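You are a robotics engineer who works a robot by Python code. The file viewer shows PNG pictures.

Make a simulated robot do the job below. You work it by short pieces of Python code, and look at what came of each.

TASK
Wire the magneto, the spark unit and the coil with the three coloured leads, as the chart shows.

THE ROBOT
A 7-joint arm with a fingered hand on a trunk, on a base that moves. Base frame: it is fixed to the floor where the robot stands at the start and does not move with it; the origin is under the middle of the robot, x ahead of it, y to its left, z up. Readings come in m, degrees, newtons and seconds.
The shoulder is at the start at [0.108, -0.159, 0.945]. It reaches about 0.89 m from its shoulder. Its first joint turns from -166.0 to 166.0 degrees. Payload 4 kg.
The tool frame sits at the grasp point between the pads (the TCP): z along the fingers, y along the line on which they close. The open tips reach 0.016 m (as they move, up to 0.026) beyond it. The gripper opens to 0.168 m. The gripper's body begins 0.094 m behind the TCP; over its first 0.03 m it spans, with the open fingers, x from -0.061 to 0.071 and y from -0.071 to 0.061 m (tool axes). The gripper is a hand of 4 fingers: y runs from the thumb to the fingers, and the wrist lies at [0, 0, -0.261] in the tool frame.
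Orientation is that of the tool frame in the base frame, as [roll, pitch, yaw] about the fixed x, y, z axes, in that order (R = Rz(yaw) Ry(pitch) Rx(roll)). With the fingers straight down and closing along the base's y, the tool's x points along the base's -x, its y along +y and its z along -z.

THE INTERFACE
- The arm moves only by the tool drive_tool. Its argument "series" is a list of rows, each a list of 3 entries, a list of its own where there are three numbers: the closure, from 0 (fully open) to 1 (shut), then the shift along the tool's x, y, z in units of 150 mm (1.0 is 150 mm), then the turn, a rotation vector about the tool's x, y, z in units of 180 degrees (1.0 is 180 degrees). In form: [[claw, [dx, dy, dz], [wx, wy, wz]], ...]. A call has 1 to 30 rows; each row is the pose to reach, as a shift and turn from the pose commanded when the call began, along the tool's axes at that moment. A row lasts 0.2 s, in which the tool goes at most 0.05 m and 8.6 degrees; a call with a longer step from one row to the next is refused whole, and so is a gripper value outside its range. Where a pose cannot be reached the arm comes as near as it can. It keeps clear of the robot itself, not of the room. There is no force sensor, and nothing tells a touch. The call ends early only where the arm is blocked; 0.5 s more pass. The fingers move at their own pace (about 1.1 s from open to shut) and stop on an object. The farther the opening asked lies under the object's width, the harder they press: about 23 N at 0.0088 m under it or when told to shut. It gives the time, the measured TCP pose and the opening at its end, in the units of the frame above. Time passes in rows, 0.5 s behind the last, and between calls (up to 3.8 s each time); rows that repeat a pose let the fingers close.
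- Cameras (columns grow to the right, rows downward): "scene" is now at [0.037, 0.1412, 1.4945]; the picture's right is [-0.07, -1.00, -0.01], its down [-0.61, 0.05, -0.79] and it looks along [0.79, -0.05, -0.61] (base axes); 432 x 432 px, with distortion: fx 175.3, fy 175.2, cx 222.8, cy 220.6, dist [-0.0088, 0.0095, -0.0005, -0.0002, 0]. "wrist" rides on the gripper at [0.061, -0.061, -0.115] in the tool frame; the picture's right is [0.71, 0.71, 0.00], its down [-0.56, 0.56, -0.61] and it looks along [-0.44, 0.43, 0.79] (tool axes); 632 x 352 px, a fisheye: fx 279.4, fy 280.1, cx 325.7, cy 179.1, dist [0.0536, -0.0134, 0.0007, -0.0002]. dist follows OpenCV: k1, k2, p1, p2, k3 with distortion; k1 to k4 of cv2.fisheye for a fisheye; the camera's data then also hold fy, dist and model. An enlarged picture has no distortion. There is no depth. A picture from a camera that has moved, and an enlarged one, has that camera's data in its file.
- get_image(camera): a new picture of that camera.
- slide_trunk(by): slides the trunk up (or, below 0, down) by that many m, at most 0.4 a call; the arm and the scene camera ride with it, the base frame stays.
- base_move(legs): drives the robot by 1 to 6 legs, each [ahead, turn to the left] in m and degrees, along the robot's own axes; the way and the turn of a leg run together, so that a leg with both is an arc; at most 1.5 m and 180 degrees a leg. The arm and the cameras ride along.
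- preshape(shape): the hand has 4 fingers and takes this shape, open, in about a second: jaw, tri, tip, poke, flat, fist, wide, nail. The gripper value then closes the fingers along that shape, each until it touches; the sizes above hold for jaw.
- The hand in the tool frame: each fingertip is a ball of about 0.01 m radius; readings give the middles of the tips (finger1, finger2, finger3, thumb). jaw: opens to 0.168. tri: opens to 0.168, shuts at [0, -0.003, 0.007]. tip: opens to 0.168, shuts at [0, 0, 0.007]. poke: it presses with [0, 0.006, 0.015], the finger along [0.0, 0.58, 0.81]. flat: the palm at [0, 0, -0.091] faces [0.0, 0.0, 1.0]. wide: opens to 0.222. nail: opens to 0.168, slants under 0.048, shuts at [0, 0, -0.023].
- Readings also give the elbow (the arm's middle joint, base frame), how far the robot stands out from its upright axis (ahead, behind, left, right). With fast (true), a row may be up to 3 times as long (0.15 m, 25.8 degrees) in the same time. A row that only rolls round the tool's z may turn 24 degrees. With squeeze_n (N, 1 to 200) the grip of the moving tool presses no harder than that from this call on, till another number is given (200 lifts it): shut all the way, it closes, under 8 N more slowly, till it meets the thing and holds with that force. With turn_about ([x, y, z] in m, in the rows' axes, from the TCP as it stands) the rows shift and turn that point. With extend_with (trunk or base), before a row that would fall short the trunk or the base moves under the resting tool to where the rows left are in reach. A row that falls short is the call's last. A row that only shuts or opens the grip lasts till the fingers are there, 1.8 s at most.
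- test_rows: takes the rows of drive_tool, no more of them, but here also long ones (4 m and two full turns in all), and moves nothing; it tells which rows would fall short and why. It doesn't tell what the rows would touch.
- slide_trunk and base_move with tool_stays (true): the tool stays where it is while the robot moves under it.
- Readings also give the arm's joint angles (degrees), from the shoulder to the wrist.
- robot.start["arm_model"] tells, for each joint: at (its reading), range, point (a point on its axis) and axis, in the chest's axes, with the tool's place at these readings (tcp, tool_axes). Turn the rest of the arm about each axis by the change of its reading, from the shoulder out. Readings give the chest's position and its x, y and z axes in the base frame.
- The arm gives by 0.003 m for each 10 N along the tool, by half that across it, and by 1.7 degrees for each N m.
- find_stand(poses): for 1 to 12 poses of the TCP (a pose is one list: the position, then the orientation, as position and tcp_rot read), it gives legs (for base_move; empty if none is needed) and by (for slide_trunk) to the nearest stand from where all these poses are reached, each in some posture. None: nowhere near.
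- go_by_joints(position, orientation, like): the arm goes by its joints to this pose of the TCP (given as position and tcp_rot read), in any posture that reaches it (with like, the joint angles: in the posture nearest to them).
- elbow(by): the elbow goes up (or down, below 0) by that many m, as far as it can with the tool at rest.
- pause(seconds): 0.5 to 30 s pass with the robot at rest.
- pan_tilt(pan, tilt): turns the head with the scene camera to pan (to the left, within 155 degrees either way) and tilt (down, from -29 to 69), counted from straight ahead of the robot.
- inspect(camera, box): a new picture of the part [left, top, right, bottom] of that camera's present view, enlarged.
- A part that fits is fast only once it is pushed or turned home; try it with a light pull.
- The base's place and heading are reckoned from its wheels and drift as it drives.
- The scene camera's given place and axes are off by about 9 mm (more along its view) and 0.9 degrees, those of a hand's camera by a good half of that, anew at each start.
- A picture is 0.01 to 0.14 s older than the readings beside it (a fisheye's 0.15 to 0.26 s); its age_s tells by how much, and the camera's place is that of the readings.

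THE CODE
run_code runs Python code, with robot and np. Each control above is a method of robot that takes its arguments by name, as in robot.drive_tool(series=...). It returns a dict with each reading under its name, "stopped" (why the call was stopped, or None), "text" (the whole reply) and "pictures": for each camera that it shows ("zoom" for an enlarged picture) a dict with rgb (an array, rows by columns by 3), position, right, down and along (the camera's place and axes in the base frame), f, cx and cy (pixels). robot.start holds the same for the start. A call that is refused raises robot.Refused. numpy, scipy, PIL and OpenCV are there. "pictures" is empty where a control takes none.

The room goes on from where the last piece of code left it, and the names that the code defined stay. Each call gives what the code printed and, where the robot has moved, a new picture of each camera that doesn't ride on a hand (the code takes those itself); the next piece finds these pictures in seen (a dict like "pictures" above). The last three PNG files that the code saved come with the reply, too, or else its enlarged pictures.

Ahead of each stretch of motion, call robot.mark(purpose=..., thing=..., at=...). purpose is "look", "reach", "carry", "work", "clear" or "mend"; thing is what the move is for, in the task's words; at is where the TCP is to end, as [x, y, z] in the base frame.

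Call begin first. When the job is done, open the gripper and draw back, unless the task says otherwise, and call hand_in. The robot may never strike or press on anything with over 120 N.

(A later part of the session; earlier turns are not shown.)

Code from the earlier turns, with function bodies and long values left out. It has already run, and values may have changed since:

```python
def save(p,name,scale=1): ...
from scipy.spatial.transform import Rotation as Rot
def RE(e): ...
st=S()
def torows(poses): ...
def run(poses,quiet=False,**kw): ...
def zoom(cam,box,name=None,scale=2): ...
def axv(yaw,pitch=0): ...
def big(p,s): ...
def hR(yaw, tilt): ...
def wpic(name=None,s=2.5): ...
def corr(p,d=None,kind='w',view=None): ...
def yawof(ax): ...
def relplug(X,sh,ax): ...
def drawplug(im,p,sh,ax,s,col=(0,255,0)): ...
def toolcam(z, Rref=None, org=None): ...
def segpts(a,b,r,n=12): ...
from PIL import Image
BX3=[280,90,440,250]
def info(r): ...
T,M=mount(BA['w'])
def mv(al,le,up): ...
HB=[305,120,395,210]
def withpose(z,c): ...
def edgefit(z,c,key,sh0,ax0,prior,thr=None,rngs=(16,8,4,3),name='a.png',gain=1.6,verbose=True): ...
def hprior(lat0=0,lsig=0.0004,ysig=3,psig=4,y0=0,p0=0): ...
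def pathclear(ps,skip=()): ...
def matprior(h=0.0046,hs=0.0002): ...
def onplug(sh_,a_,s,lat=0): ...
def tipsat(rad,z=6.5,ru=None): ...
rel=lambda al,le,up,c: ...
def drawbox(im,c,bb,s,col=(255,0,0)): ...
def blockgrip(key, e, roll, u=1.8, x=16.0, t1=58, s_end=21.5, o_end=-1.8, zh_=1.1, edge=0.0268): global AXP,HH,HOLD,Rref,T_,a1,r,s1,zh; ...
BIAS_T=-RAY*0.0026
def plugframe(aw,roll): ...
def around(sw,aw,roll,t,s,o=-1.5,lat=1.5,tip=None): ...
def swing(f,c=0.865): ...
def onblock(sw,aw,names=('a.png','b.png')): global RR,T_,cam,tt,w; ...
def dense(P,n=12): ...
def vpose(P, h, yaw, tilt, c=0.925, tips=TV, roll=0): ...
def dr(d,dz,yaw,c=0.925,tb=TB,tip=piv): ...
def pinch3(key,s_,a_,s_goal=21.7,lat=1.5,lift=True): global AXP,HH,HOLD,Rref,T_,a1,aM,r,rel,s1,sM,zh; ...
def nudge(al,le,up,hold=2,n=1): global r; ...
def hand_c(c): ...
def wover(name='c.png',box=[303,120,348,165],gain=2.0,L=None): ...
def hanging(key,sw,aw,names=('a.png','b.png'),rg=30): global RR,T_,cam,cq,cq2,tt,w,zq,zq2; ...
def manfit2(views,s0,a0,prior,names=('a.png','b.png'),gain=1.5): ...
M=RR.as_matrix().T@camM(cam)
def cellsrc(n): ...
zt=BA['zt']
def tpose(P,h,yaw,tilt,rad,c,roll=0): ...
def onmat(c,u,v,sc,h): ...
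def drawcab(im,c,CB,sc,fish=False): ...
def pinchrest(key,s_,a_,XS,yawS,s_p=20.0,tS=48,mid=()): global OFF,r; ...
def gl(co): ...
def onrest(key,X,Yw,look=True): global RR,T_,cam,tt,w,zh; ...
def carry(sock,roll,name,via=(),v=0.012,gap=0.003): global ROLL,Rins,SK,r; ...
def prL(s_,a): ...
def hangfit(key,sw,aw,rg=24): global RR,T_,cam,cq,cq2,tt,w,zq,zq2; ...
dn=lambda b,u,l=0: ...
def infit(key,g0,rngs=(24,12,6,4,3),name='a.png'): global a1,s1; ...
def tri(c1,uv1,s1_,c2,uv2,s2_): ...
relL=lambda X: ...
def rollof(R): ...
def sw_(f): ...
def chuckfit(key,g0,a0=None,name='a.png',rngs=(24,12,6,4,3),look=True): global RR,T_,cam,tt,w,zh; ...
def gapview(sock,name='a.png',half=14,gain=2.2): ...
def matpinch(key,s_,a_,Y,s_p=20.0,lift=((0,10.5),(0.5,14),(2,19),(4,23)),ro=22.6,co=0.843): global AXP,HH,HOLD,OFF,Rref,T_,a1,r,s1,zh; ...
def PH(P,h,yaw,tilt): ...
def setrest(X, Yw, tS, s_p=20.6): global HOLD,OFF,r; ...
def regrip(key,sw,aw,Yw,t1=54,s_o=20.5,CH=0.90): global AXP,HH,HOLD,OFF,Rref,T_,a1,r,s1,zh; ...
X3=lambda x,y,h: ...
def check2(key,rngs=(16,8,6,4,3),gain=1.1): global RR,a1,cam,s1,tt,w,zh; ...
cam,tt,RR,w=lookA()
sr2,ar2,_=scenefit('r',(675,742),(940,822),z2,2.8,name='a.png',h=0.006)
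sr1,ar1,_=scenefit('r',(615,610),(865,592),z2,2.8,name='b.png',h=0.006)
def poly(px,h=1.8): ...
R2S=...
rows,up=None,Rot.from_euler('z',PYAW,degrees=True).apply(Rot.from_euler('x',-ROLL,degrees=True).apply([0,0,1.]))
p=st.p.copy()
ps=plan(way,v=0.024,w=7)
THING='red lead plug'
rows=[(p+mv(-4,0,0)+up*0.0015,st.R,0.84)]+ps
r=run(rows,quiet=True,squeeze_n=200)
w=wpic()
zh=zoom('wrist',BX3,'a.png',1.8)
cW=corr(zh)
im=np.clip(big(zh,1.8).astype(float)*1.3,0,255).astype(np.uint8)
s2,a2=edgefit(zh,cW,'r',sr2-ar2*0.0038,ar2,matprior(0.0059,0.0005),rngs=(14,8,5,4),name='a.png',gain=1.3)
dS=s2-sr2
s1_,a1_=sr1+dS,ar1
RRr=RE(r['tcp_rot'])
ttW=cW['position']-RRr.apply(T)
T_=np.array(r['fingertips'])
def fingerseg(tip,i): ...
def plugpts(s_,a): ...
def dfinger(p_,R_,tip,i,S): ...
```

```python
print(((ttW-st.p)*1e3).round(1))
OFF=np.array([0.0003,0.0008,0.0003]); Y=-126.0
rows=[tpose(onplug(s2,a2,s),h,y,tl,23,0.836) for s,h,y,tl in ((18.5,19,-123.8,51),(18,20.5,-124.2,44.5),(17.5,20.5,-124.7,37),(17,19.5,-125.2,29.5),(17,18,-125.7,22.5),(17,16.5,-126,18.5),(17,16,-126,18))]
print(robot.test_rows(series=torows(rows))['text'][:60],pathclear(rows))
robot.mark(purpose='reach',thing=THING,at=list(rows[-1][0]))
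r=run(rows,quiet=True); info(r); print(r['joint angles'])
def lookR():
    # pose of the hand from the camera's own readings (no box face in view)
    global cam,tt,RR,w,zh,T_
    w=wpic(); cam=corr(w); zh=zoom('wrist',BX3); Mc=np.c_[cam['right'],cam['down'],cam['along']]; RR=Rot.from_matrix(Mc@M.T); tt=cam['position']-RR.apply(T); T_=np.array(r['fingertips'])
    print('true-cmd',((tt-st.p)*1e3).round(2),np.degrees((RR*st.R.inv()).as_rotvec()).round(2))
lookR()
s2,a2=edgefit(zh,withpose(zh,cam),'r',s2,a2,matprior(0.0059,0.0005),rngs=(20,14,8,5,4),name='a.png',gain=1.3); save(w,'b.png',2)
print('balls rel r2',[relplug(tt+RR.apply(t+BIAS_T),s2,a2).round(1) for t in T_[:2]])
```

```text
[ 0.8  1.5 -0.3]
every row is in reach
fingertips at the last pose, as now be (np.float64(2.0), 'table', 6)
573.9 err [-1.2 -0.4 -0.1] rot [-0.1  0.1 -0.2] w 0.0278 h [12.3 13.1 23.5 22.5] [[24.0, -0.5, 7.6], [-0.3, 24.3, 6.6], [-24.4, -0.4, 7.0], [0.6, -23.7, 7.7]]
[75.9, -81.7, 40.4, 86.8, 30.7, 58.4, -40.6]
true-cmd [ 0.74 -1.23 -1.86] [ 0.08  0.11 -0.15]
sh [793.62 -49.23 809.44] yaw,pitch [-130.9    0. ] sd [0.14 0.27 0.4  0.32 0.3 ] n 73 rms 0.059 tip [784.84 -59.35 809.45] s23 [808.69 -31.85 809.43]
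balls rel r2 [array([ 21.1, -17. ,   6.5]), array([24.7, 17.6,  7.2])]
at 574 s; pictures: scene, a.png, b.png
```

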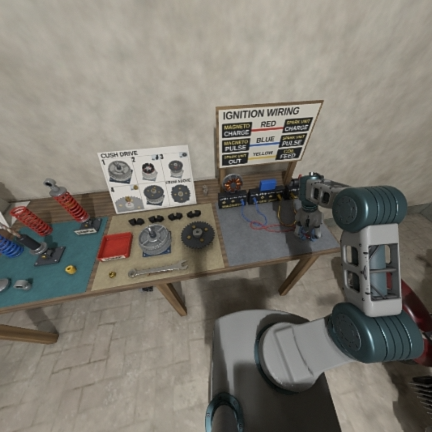

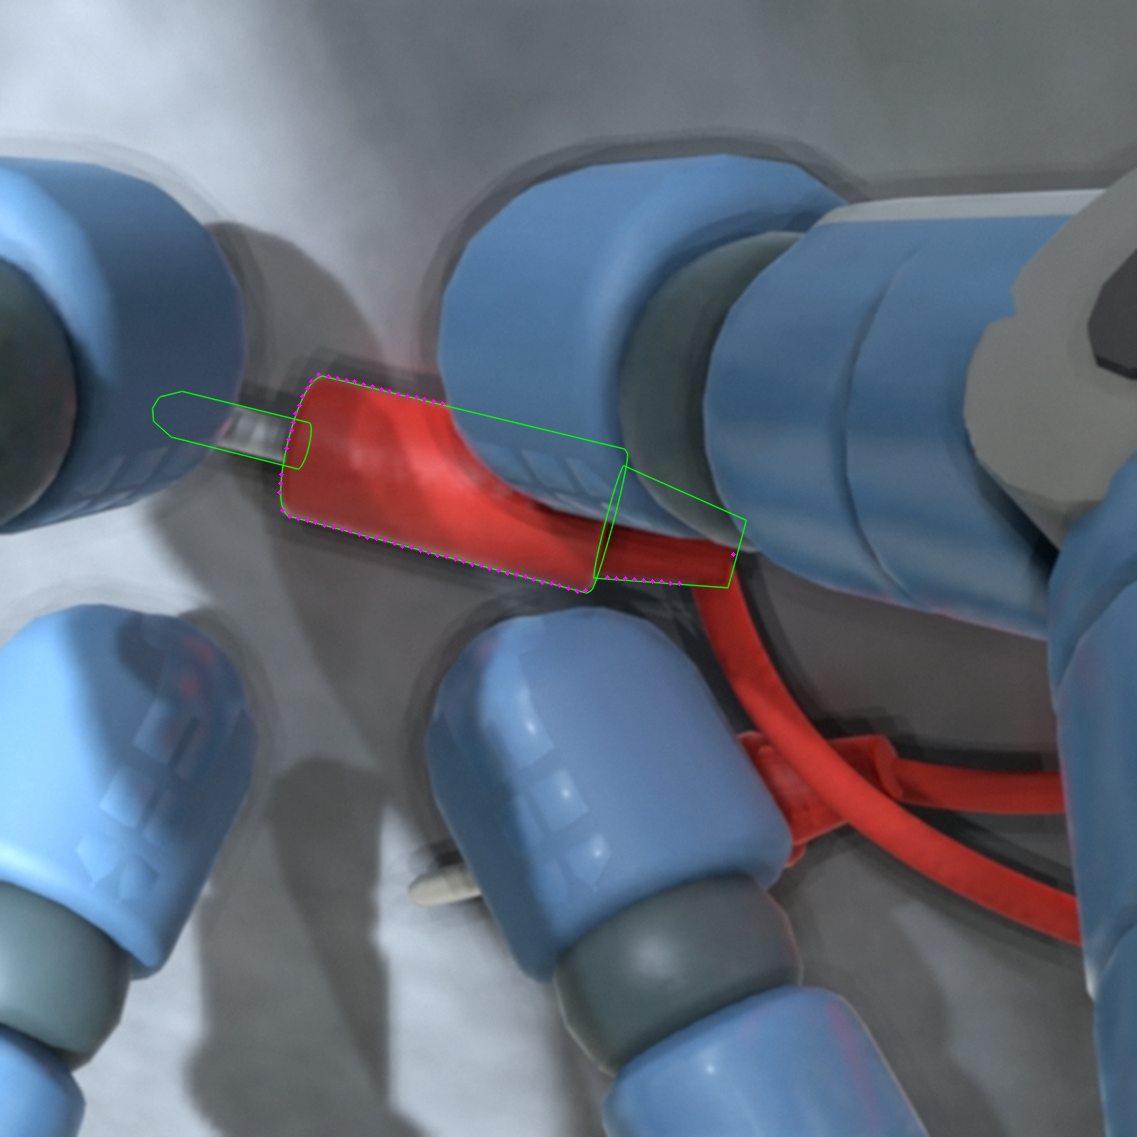

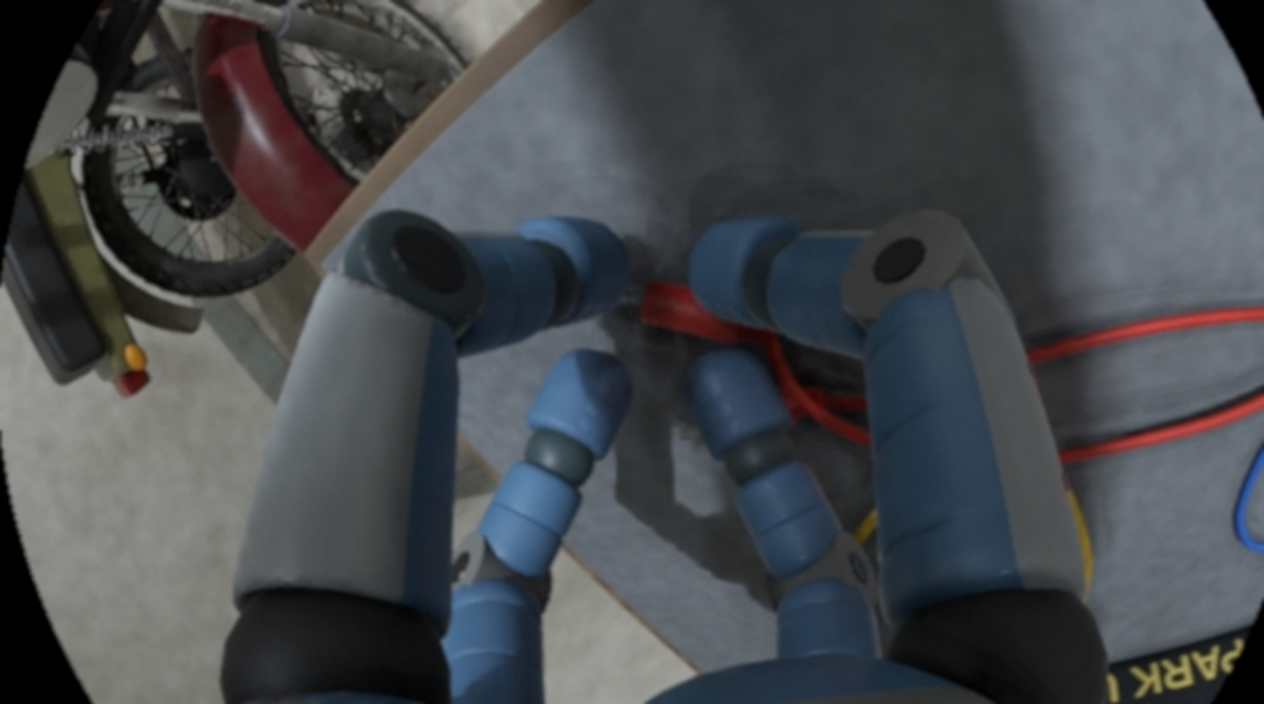

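```python
e=tt-st.p; OFF=np.array([e[0],e[1],-0.0010]); P=lambda s:onplug(s2,a2,s); Y=-130.8; TL=18; s_p=18.3
r=run([tpose(P(s),h,y,TL,22.6,0.843) for s,h,y in ((21.3,13.6,-128.5),(20,11.5,-130.5),(19.3,9.4,Y),(19.3,8.7,Y))],quiet=True,squeeze_n=200); info(r)
r=run([tpose(P(s_p+0.4),8.6,Y,TL,20,0.886),tpose(P(s_p),8.4,Y,TL,18.3,0.886)],quiet=True,squeeze_n=4); info(r)
z0=zoom('wrist',BX3,'b.png',1.8)
rows=[tpose(P(s_p),h,Y,TL,18.3,0.886) for h in (10.5,13.5,17,20)]; robot.mark(purpose='carry',thing=THING,at=list(rows[-1][0]))
r=run(rows,quiet=True); info(r)
Rref=hR(0,TL); zh=zoom('wrist',BX3); T_=np.array(r['fingertips']); LP=Rref.apply(T_[:2].mean(0)+BIAS_T)
s1,a1=edgefit(zh,toolcam(zh,Rref),'r',LP+np.array([s_p,0,-4.5])*1e-3,axv(0,0),hprior(LP[1]-0.0003,0.0008,2.5,6,0,0),name='a.png',rngs=(30,16,8,4,3),gain=1.2)
print('s,lat,o',relplug(LP,s1,a1).round(1))
```

```text
574.9 err [0.8 0.7 2.9] rot [-0.  -0.5 -0. ] w 0.0266 h [11.2 10.4 19.5 19.9] [[23.0, -0.1, 5.6], [0.0, 22.8, 6.8], [-22.4, 0.4, 7.3], [0.9, -23.4, 6.7]]
575.5 err [-0.2 -0.   1.7] rot [ 0.1 -0.4 -0. ] w 0.0262 h [10.6 10.4 18.2 18.1] [[18.5, -0.1, 4.8], [0.2, 19.0, 5.0], [-17.1, 0.1, 4.9], [-0.1, -19.0, 5.4]]
577.0 err [-0.2  0.4  0.5] rot [-0.1 -0.   0.1] w 0.0216 h [21.2 20.9 28.2 28.7] [[16.2, 0.3, 5.0], [0.2, 16.1, 5.4], [-15.1, -0.3, 5.0], [-0.7, -18.1, 5.3]]
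sh [ 10.93  -2.5  -21.25] yaw,pitch [-1.1  2.5] sd [0.36 0.77 1.2  1.8  3.36] n 21 rms 0.065 tip [ 24.31  -2.76 -20.66] s23 [-12.05  -2.05 -22.25]
s,lat,o [20.1  0.6 14.8]
at 577 s; pictures: scene, b.png, a.png
```

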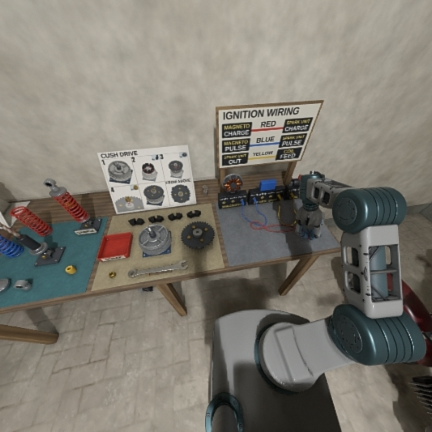

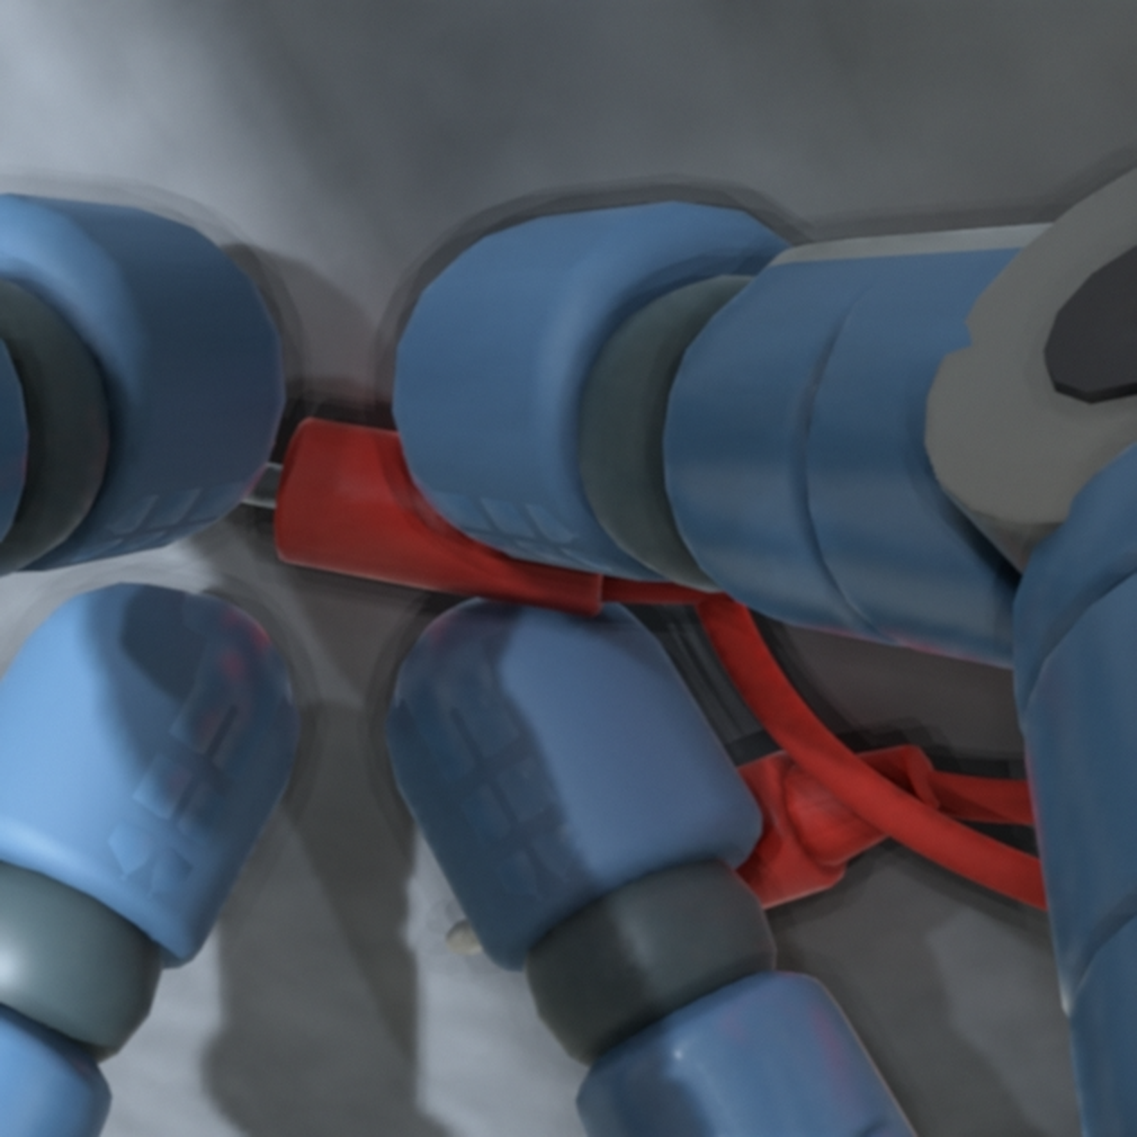

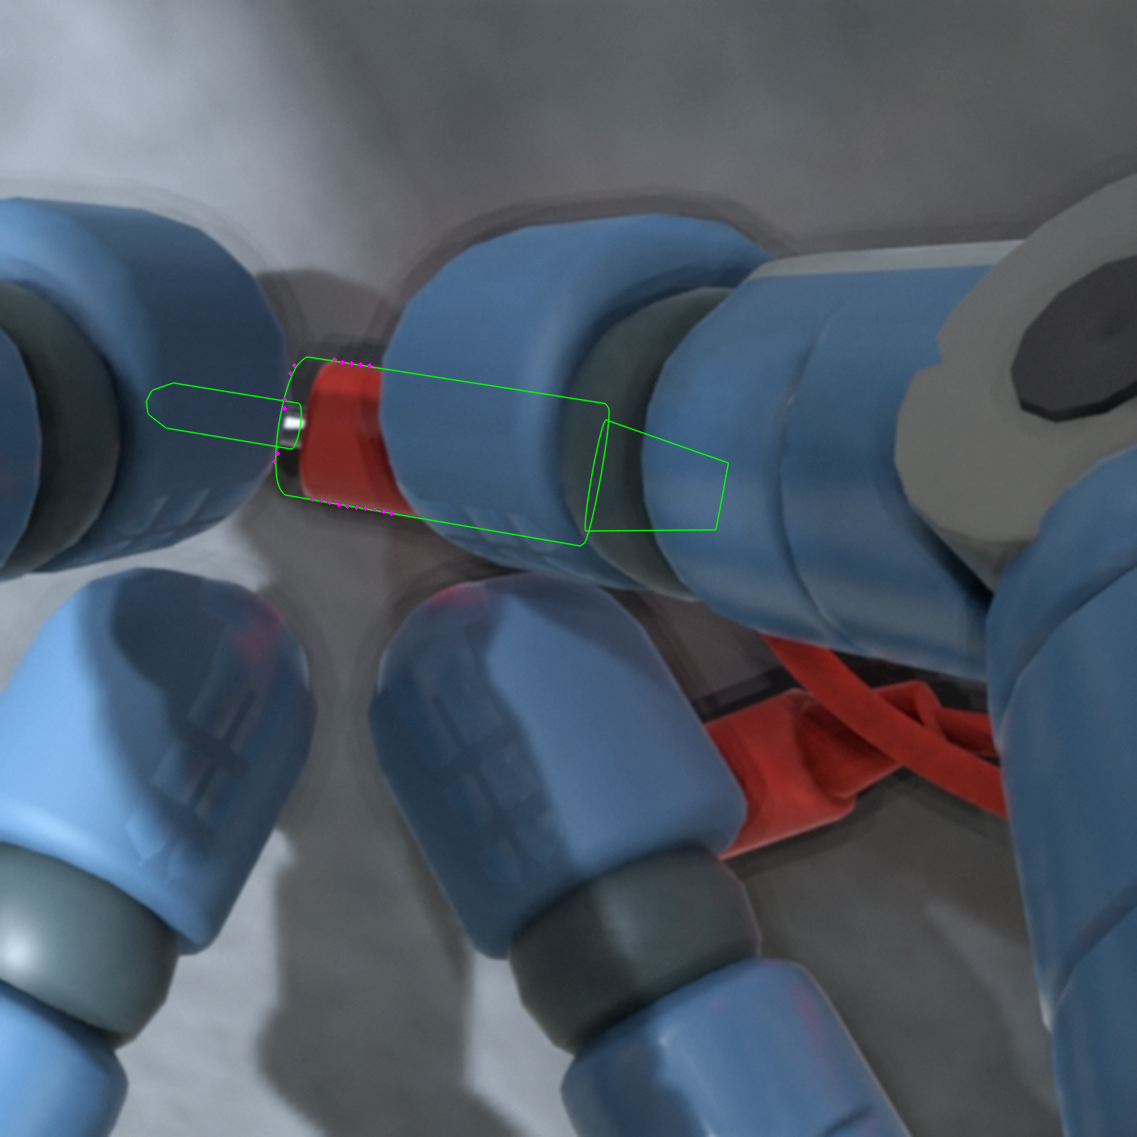

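```python
z=zoom('scene',[230,175,320,265],'a.png',2.8)
import re
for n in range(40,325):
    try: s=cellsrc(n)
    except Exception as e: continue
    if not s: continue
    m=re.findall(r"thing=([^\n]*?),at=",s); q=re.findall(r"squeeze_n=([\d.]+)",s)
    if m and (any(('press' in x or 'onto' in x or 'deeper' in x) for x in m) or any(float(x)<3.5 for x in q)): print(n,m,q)
```

```text
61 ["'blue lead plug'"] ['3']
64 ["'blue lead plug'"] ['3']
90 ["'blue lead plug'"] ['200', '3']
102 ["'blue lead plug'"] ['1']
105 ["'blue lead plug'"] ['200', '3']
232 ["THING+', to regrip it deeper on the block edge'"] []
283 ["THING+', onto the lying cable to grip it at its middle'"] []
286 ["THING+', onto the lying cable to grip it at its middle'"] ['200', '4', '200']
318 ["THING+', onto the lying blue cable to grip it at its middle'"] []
at 577 s; pictures: a.png
```

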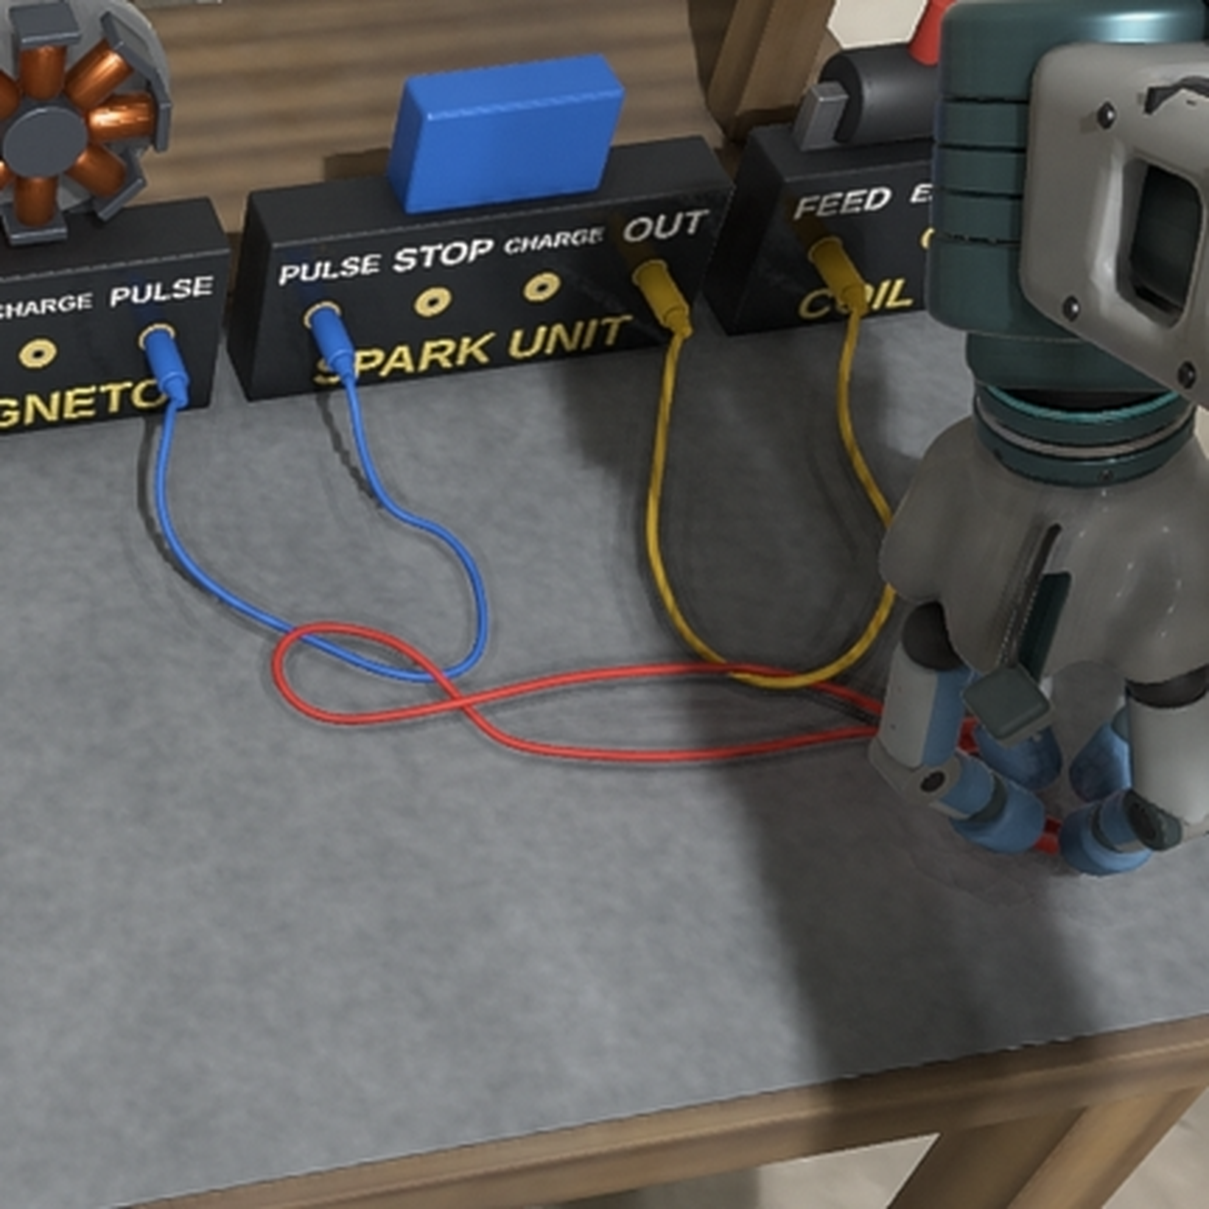

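```python
lookR()
s2,a2=edgefit(zh,withpose(zh,cam),'r',s2-a2*0.001,a2,lambda s_,a:[(s_[2]-zt-0.0059)/0.0005,np.degrees(np.arcsin(a[2]))/0.3,(yawof(a)+131)/1.5],rngs=(14,8,5,4),name='a.png',gain=1.3,thr=0.5)
print('balls rel r2',[relplug(tt+RR.apply(t+BIAS_T),s2,a2).round(1) for t in T_[:2]])
e=tt-st.p; OFF=np.array([e[0],e[1],-0.0010]); Y=-131; s_p=19.0
X0=onplug(s2,a2,s_p); rt=np.array([-0.80,0.60,0]); X1=X0+rt*0.034; print(X0,X1)
down=[tpose(X0-a2*0.0008,h,Y,18,22.6,c) for h,c in ((18,0.836),(14,0.84),(11,0.843),(10,0.843))]
close=[tpose(X0,10,Y,18,20,0.886),tpose(X0,10,Y,18,18.3,0.886)]
slide=[tpose(X0+(X1-X0)*f,h,y,tl,18.3,0.886) for f,h,y,tl in ((0.07,10.3,-131,18.5),(0.22,10.3,-131,21),(0.42,10.2,-130.5,27),(0.62,9.9,-130,34),(0.8,9.6,-129.3,41),(0.93,9.2,-128.6,48),(1,8.6,-128,53),(1,7.8,-128,54))]
print(robot.test_rows(series=torows(down+close+slide))['text'][:200])
```

```text
true-cmd [-0.61  0.75 -1.13] [ 0.12  0.05 -0.04]
sh [791.   -47.81 809.27] yaw,pitch [-130.8    0. ] sd [0.16 0.34 0.47 1.03 0.3 ] n 23 rms 0.06 tip [782.25 -57.95 809.27] s23 [806.03 -30.39 809.26]
balls rel r2 [array([ 18.8, -10.6,  15.7]), array([18.5, 11.9, 15.3])]
[ 0.8034 -0.0334  0.8093] [ 0.7762 -0.013   0.8093]
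every row is in reach
fingertips at the last pose, as now bent (base frame): [[0.767, -0.009, 0.813], [0.785, -0.023, 0.813], [0.777, -0.033, 0.83], [0.757, -0.02, 0.832]]
at 577 s; pictures: scene, a.png
```

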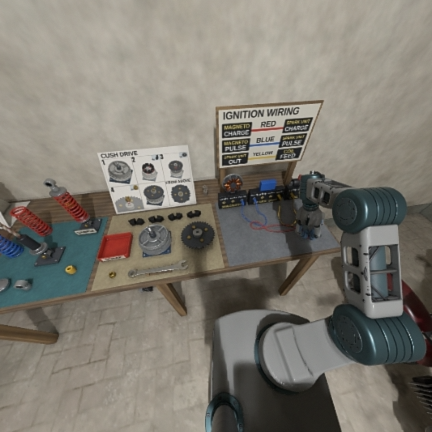

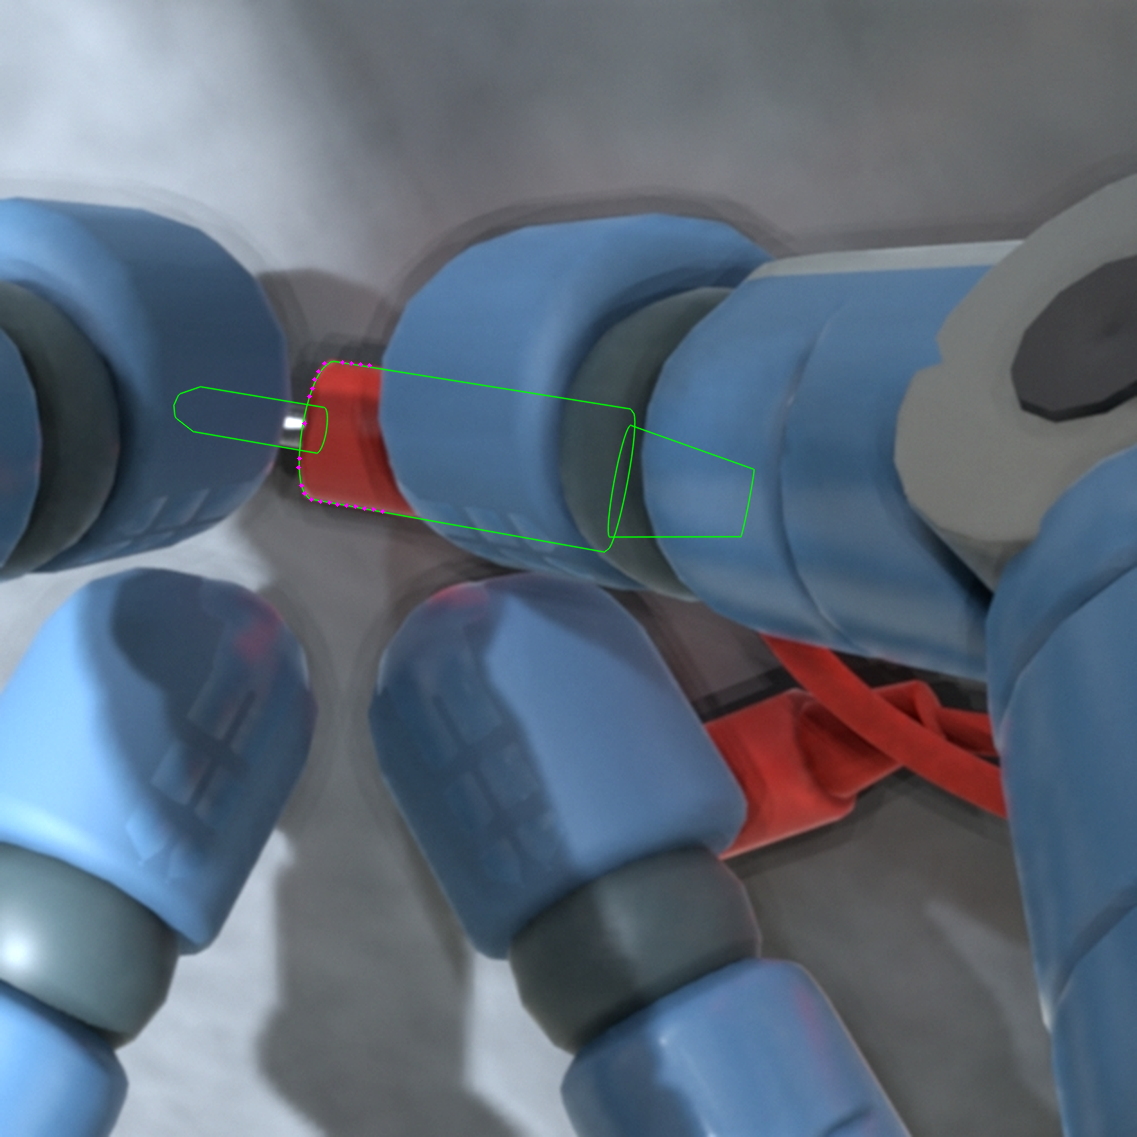

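```python
X0=onplug(s2,a2,18.0); X1=X0+rt*0.034
down=[tpose(X0-a2*0.0008,h,Y,18,22.6,c) for h,c in ((19,0.836),(15,0.84),(11.5,0.843),(10,0.843))]
close=[tpose(X0,10,Y,18,20,0.886),tpose(X0,10,Y,18,18.3,0.886)]
slide=[tpose(X0+(X1-X0)*f,h,y,tl,18.3,0.886) for f,h,y,tl in ((0.07,10.3,-131,18.5),(0.22,10.3,-131,21),(0.42,10.2,-130.5,27),(0.62,9.9,-130,34),(0.8,9.6,-129.3,41),(0.93,9.2,-128.6,48),(1,8.6,-128,53),(1,7.8,-128,54))]
robot.mark(purpose='mend',thing=THING+', slide it clear of the other red plug',at=list(slide[-1][0]))
r=run(down,quiet=True,squeeze_n=200); info(r)
r=run(close+slide,quiet=True,squeeze_n=2.5); info(r); print(r['joint angles'])
lookR(); save(w,'b.png',2)
Mid=tt+RR.apply(T_[:2].mean(0)+BIAS_T); a0=axv(-128,0)
s2,a2=edgefit(zh,withpose(zh,cam),'r',np.r_[Mid[:2],zt+0.0059]+a0*0.020,a0,matprior(0.0059,0.0006),rngs=(30,20,14,8,5,4),name='a.png',gain=1.3,thr=0.5)
print('balls rel r2',[relplug(tt+RR.apply(t+BIAS_T),s2,a2).round(1) for t in T_[:2]],'hand yaw',round(yawof(RR.apply([-1,-1,0])),1))
```

```text
578.0 err [-0.2  1.   1.3] rot [ 0.   0.1 -0.4] w 0.0269 h [10.5 10.6 19.5 19.7] [[21.4, -0.1, 6.5], [-0.2, 22.4, 6.1], [-22.0, 0.5, 6.8], [0.1, -23.0, 7.0]]
580.4 err [-0.6  1.3  1.8] rot [-0.3 -0.1  0.1] w 0.0215 h [10.6 11.4 29.6 31. ] [[16.5, 0.0, 5.6], [-0.4, 16.9, 4.4], [-15.8, 0.0, 4.9], [-0.5, -18.7, 5.7]]
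[44.5, -68.7, 56.4, 90.0, 74.5, 57.5, -52.5]
true-cmd [ 1.56 -0.94  1.38] [-0.21 -0.02 -0.05]
sh [762.31 -26.17 809.22] yaw,pitch [-139.1    0. ] sd [0.48 1.   0.57 1.13 0.3 ] n 23 rms 0.077 tip [752.18 -34.95 809.22] s23 [779.7  -11.12 809.21]
balls rel r2 [array([16.4, -9.4,  5.7]), array([21.9, 13.9,  6.4])] hand yaw -128.3
at 581 s; pictures: scene, b.png, a.png
```

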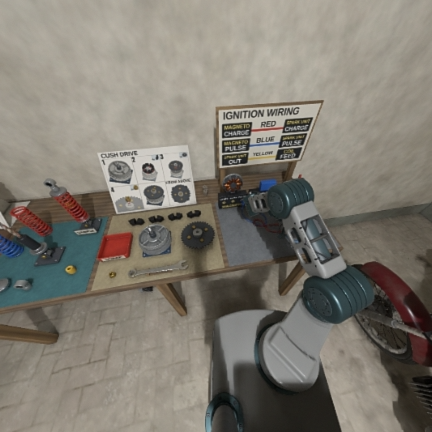

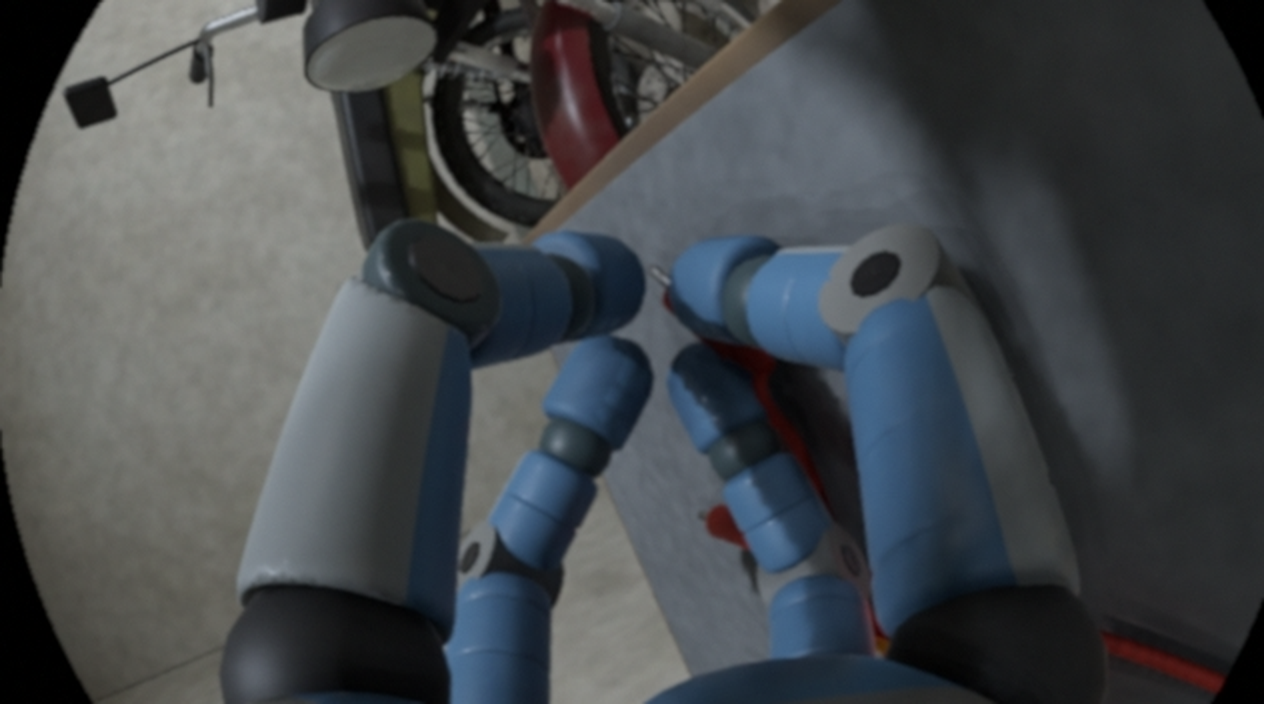

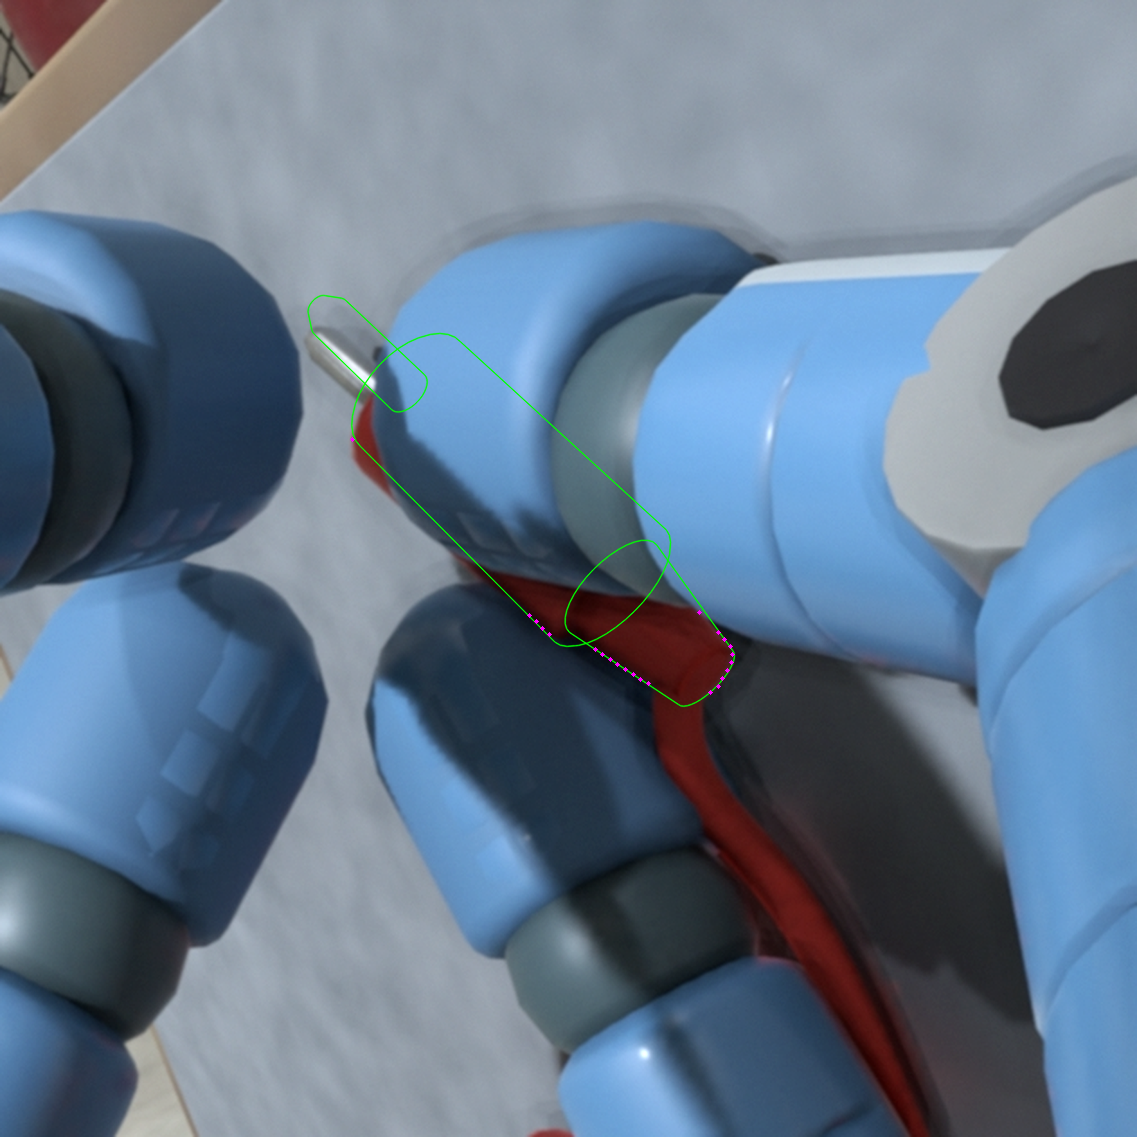

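```python
cz=withpose(zh,cam)
for hh in (4.5,5.9,7.5):
    A=onmat(cz,708,678,1.8,hh); B=onmat(cz,317,338,1.8,hh); a=(B-A)/np.linalg.norm(B-A); print(hh,np.linalg.norm(B-A)*1e3,yawof(a),[relplug(tt+RR.apply(t+BIAS_T),B-a*0.012,a).round(1) for t in T_[:2]])
A=onmat(cz,708,678,1.8,5.9); B=onmat(cz,317,338,1.8,5.9); a=(B-A)/np.linalg.norm(B-A)
ya=yawof(a)
s2,a2=edgefit(zh,cz,'r',B-a*0.012,a,lambda s_,a:[(s_[2]-zt-0.0059)/0.0008,np.degrees(np.arcsin(a[2]))/0.3,(yawof(a)-ya)/0.7],rngs=(6,5,4),name='a.png',gain=2.0,thr=0.5)
print([relplug(tt+RR.apply(t+BIAS_T),s2,a2).round(1) for t in T_[:2]])
zq=zoom('wrist',[340,170,470,300]); Image.fromarray(np.clip(big(zq,1.8)*2.2,0,255).astype(np.uint8)).save('b.png')
```

```text
4.5 49.5441820564806 -135.17018496636544 [array([ 19.5, -12.3,   7.2]), array([23.5, 11.3,  8. ])]
5.9 48.71903293920159 -135.17018496636538 [array([ 17.7, -10.7,   5.8]), array([21.7, 12.9,  6.6])]
7.5 47.776005376597304 -135.17018496636553 [array([15.7, -8.9,  4.2]), array([19.6, 14.7,  5. ])]
sh [764.01 -28.88 808.34] yaw,pitch [-135.3    0. ] sd [0.26 0.71 0.44 0.51 0.28] n 27 rms 0.096 tip [754.49 -38.31 808.34] s23 [780.35 -12.69 808.34]
[array([ 17.7, -11.4,   6.6]), array([21.6, 12.2,  7.3])]
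at 582 s; pictures: a.png, b.png
```

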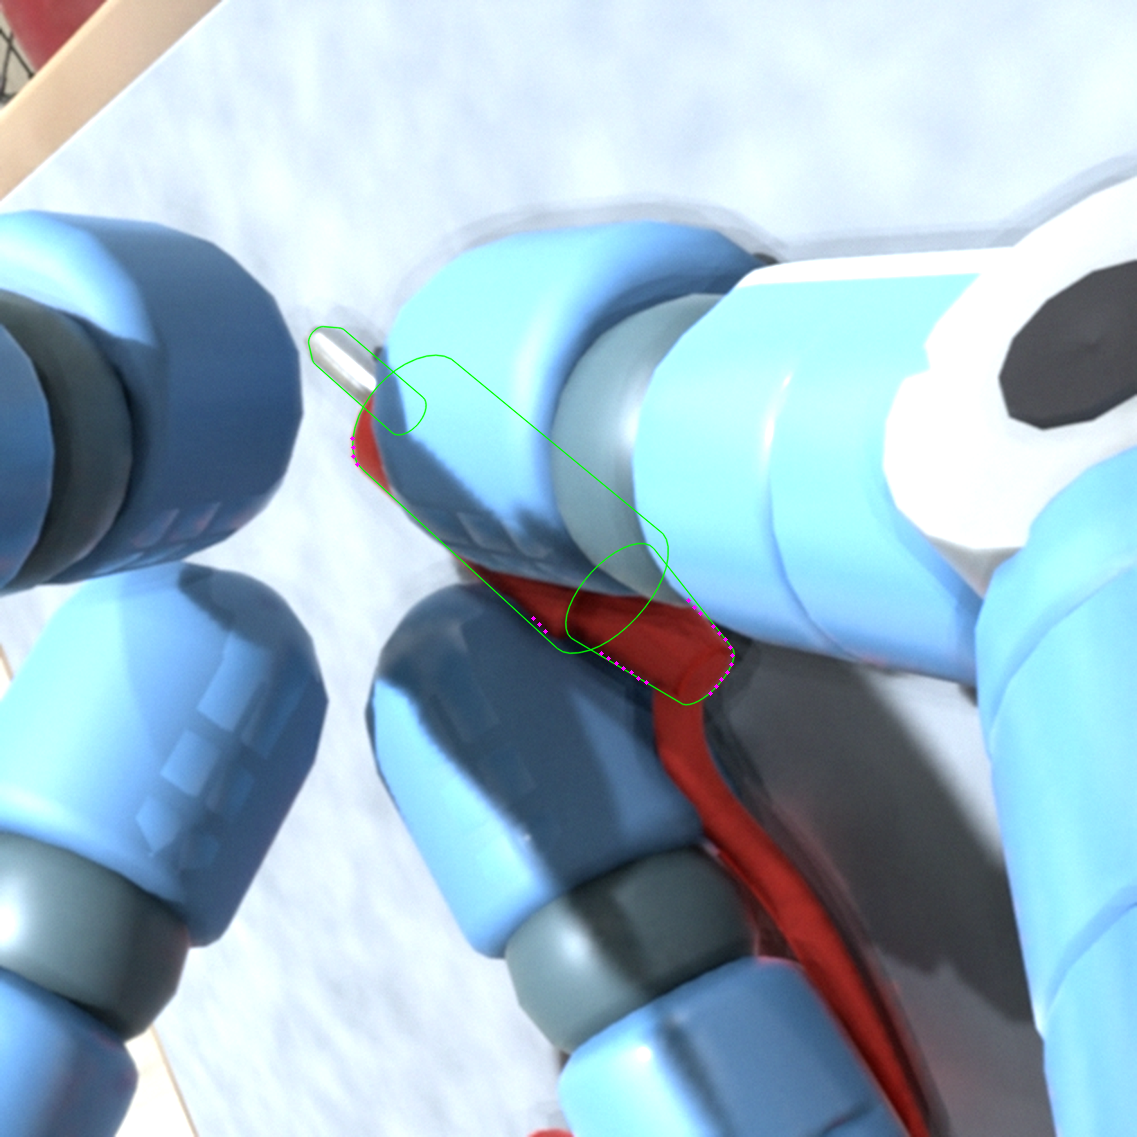

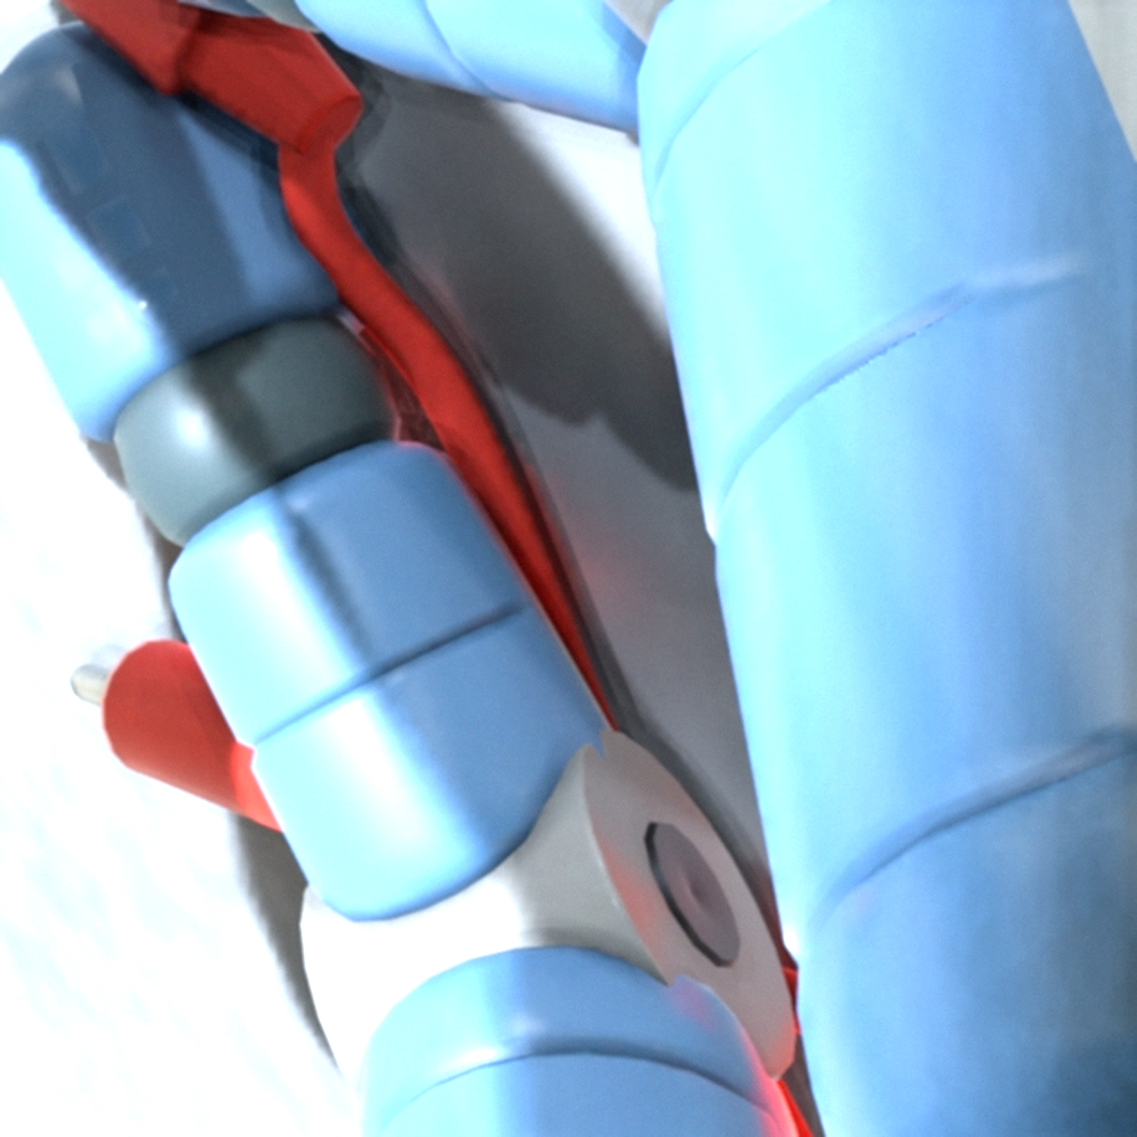

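```python
e=tt-st.p; OFF=np.array([e[0]*0.6,e[1]*0.6,-0.0010]); Y=-136.0; P=lambda s:onplug(s2,a2,s)
rows=[tpose(P(19.7),9.5,-129,54,21,0.843),tpose(P(20.3),9.8,-132.5,54,22.6,0.843),tpose(P(21),8.8,Y,54,22.6,0.843),tpose(P(21.2),7.5,Y,54,22.6,0.843)]
t=robot.test_rows(series=torows(rows))['text']; print(t[:300]); assert t.startswith('every')
robot.mark(purpose='reach',thing=THING,at=list(rows[-1][0]))
r=run(rows,quiet=True,squeeze_n=200); info(r); print(r['joint angles'])
lookR(); save(w,'b.png',2)
s2,a2=edgefit(zh,withpose(zh,cam),'r',s2,a2,matprior(0.0054,0.0006),rngs=(20,14,8,5,4),name='a.png',gain=1.6,thr=0.5)
print('balls rel r2',[relplug(tt+RR.apply(t+BIAS_T),s2,a2).round(1) for t in T_[:2]],'hand yaw',round(yawof(RR.apply([-1,-1,0])),1))
```

```text
every row is in reach
fingertips at the last pose, as now bent (base frame): [[0.766, -0.007, 0.812], [0.785, -0.027, 0.812], [0.774, -0.038, 0.834], [0.755, -0.018, 0.834]]
583.4 err [-1.4  1.   3.4] rot [-0.   0.1 -0.2] w 0.0274 h [10.1 10.1 36.7 35.7] [[23.0, -0.1, 6.8], [0.3, 23.2, 6.2], [-23.5, -0.1, 6.9], [0.3, -22.4, 7.1]]
[34.2, -53.0, 56.3, 89.7, 76.0, 59.9, -52.6]
true-cmd [-0.08  0.67  0.92] [-0.11  0.29 -0.15]
sh [764.68 -23.78 807.77] yaw,pitch [-144.2   -0.1] sd [0.1  0.41 0.27 0.38 0.29] n 48 rms 0.044 tip [753.81 -31.61 807.75] s23 [783.34 -10.32 807.8 ]
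balls rel r2 [array([ 14.8, -17.3,   4.5]), array([20.1, 14.8,  4.4])] hand yaw -136.0
at 583 s; pictures: scene, b.png, a.png
```

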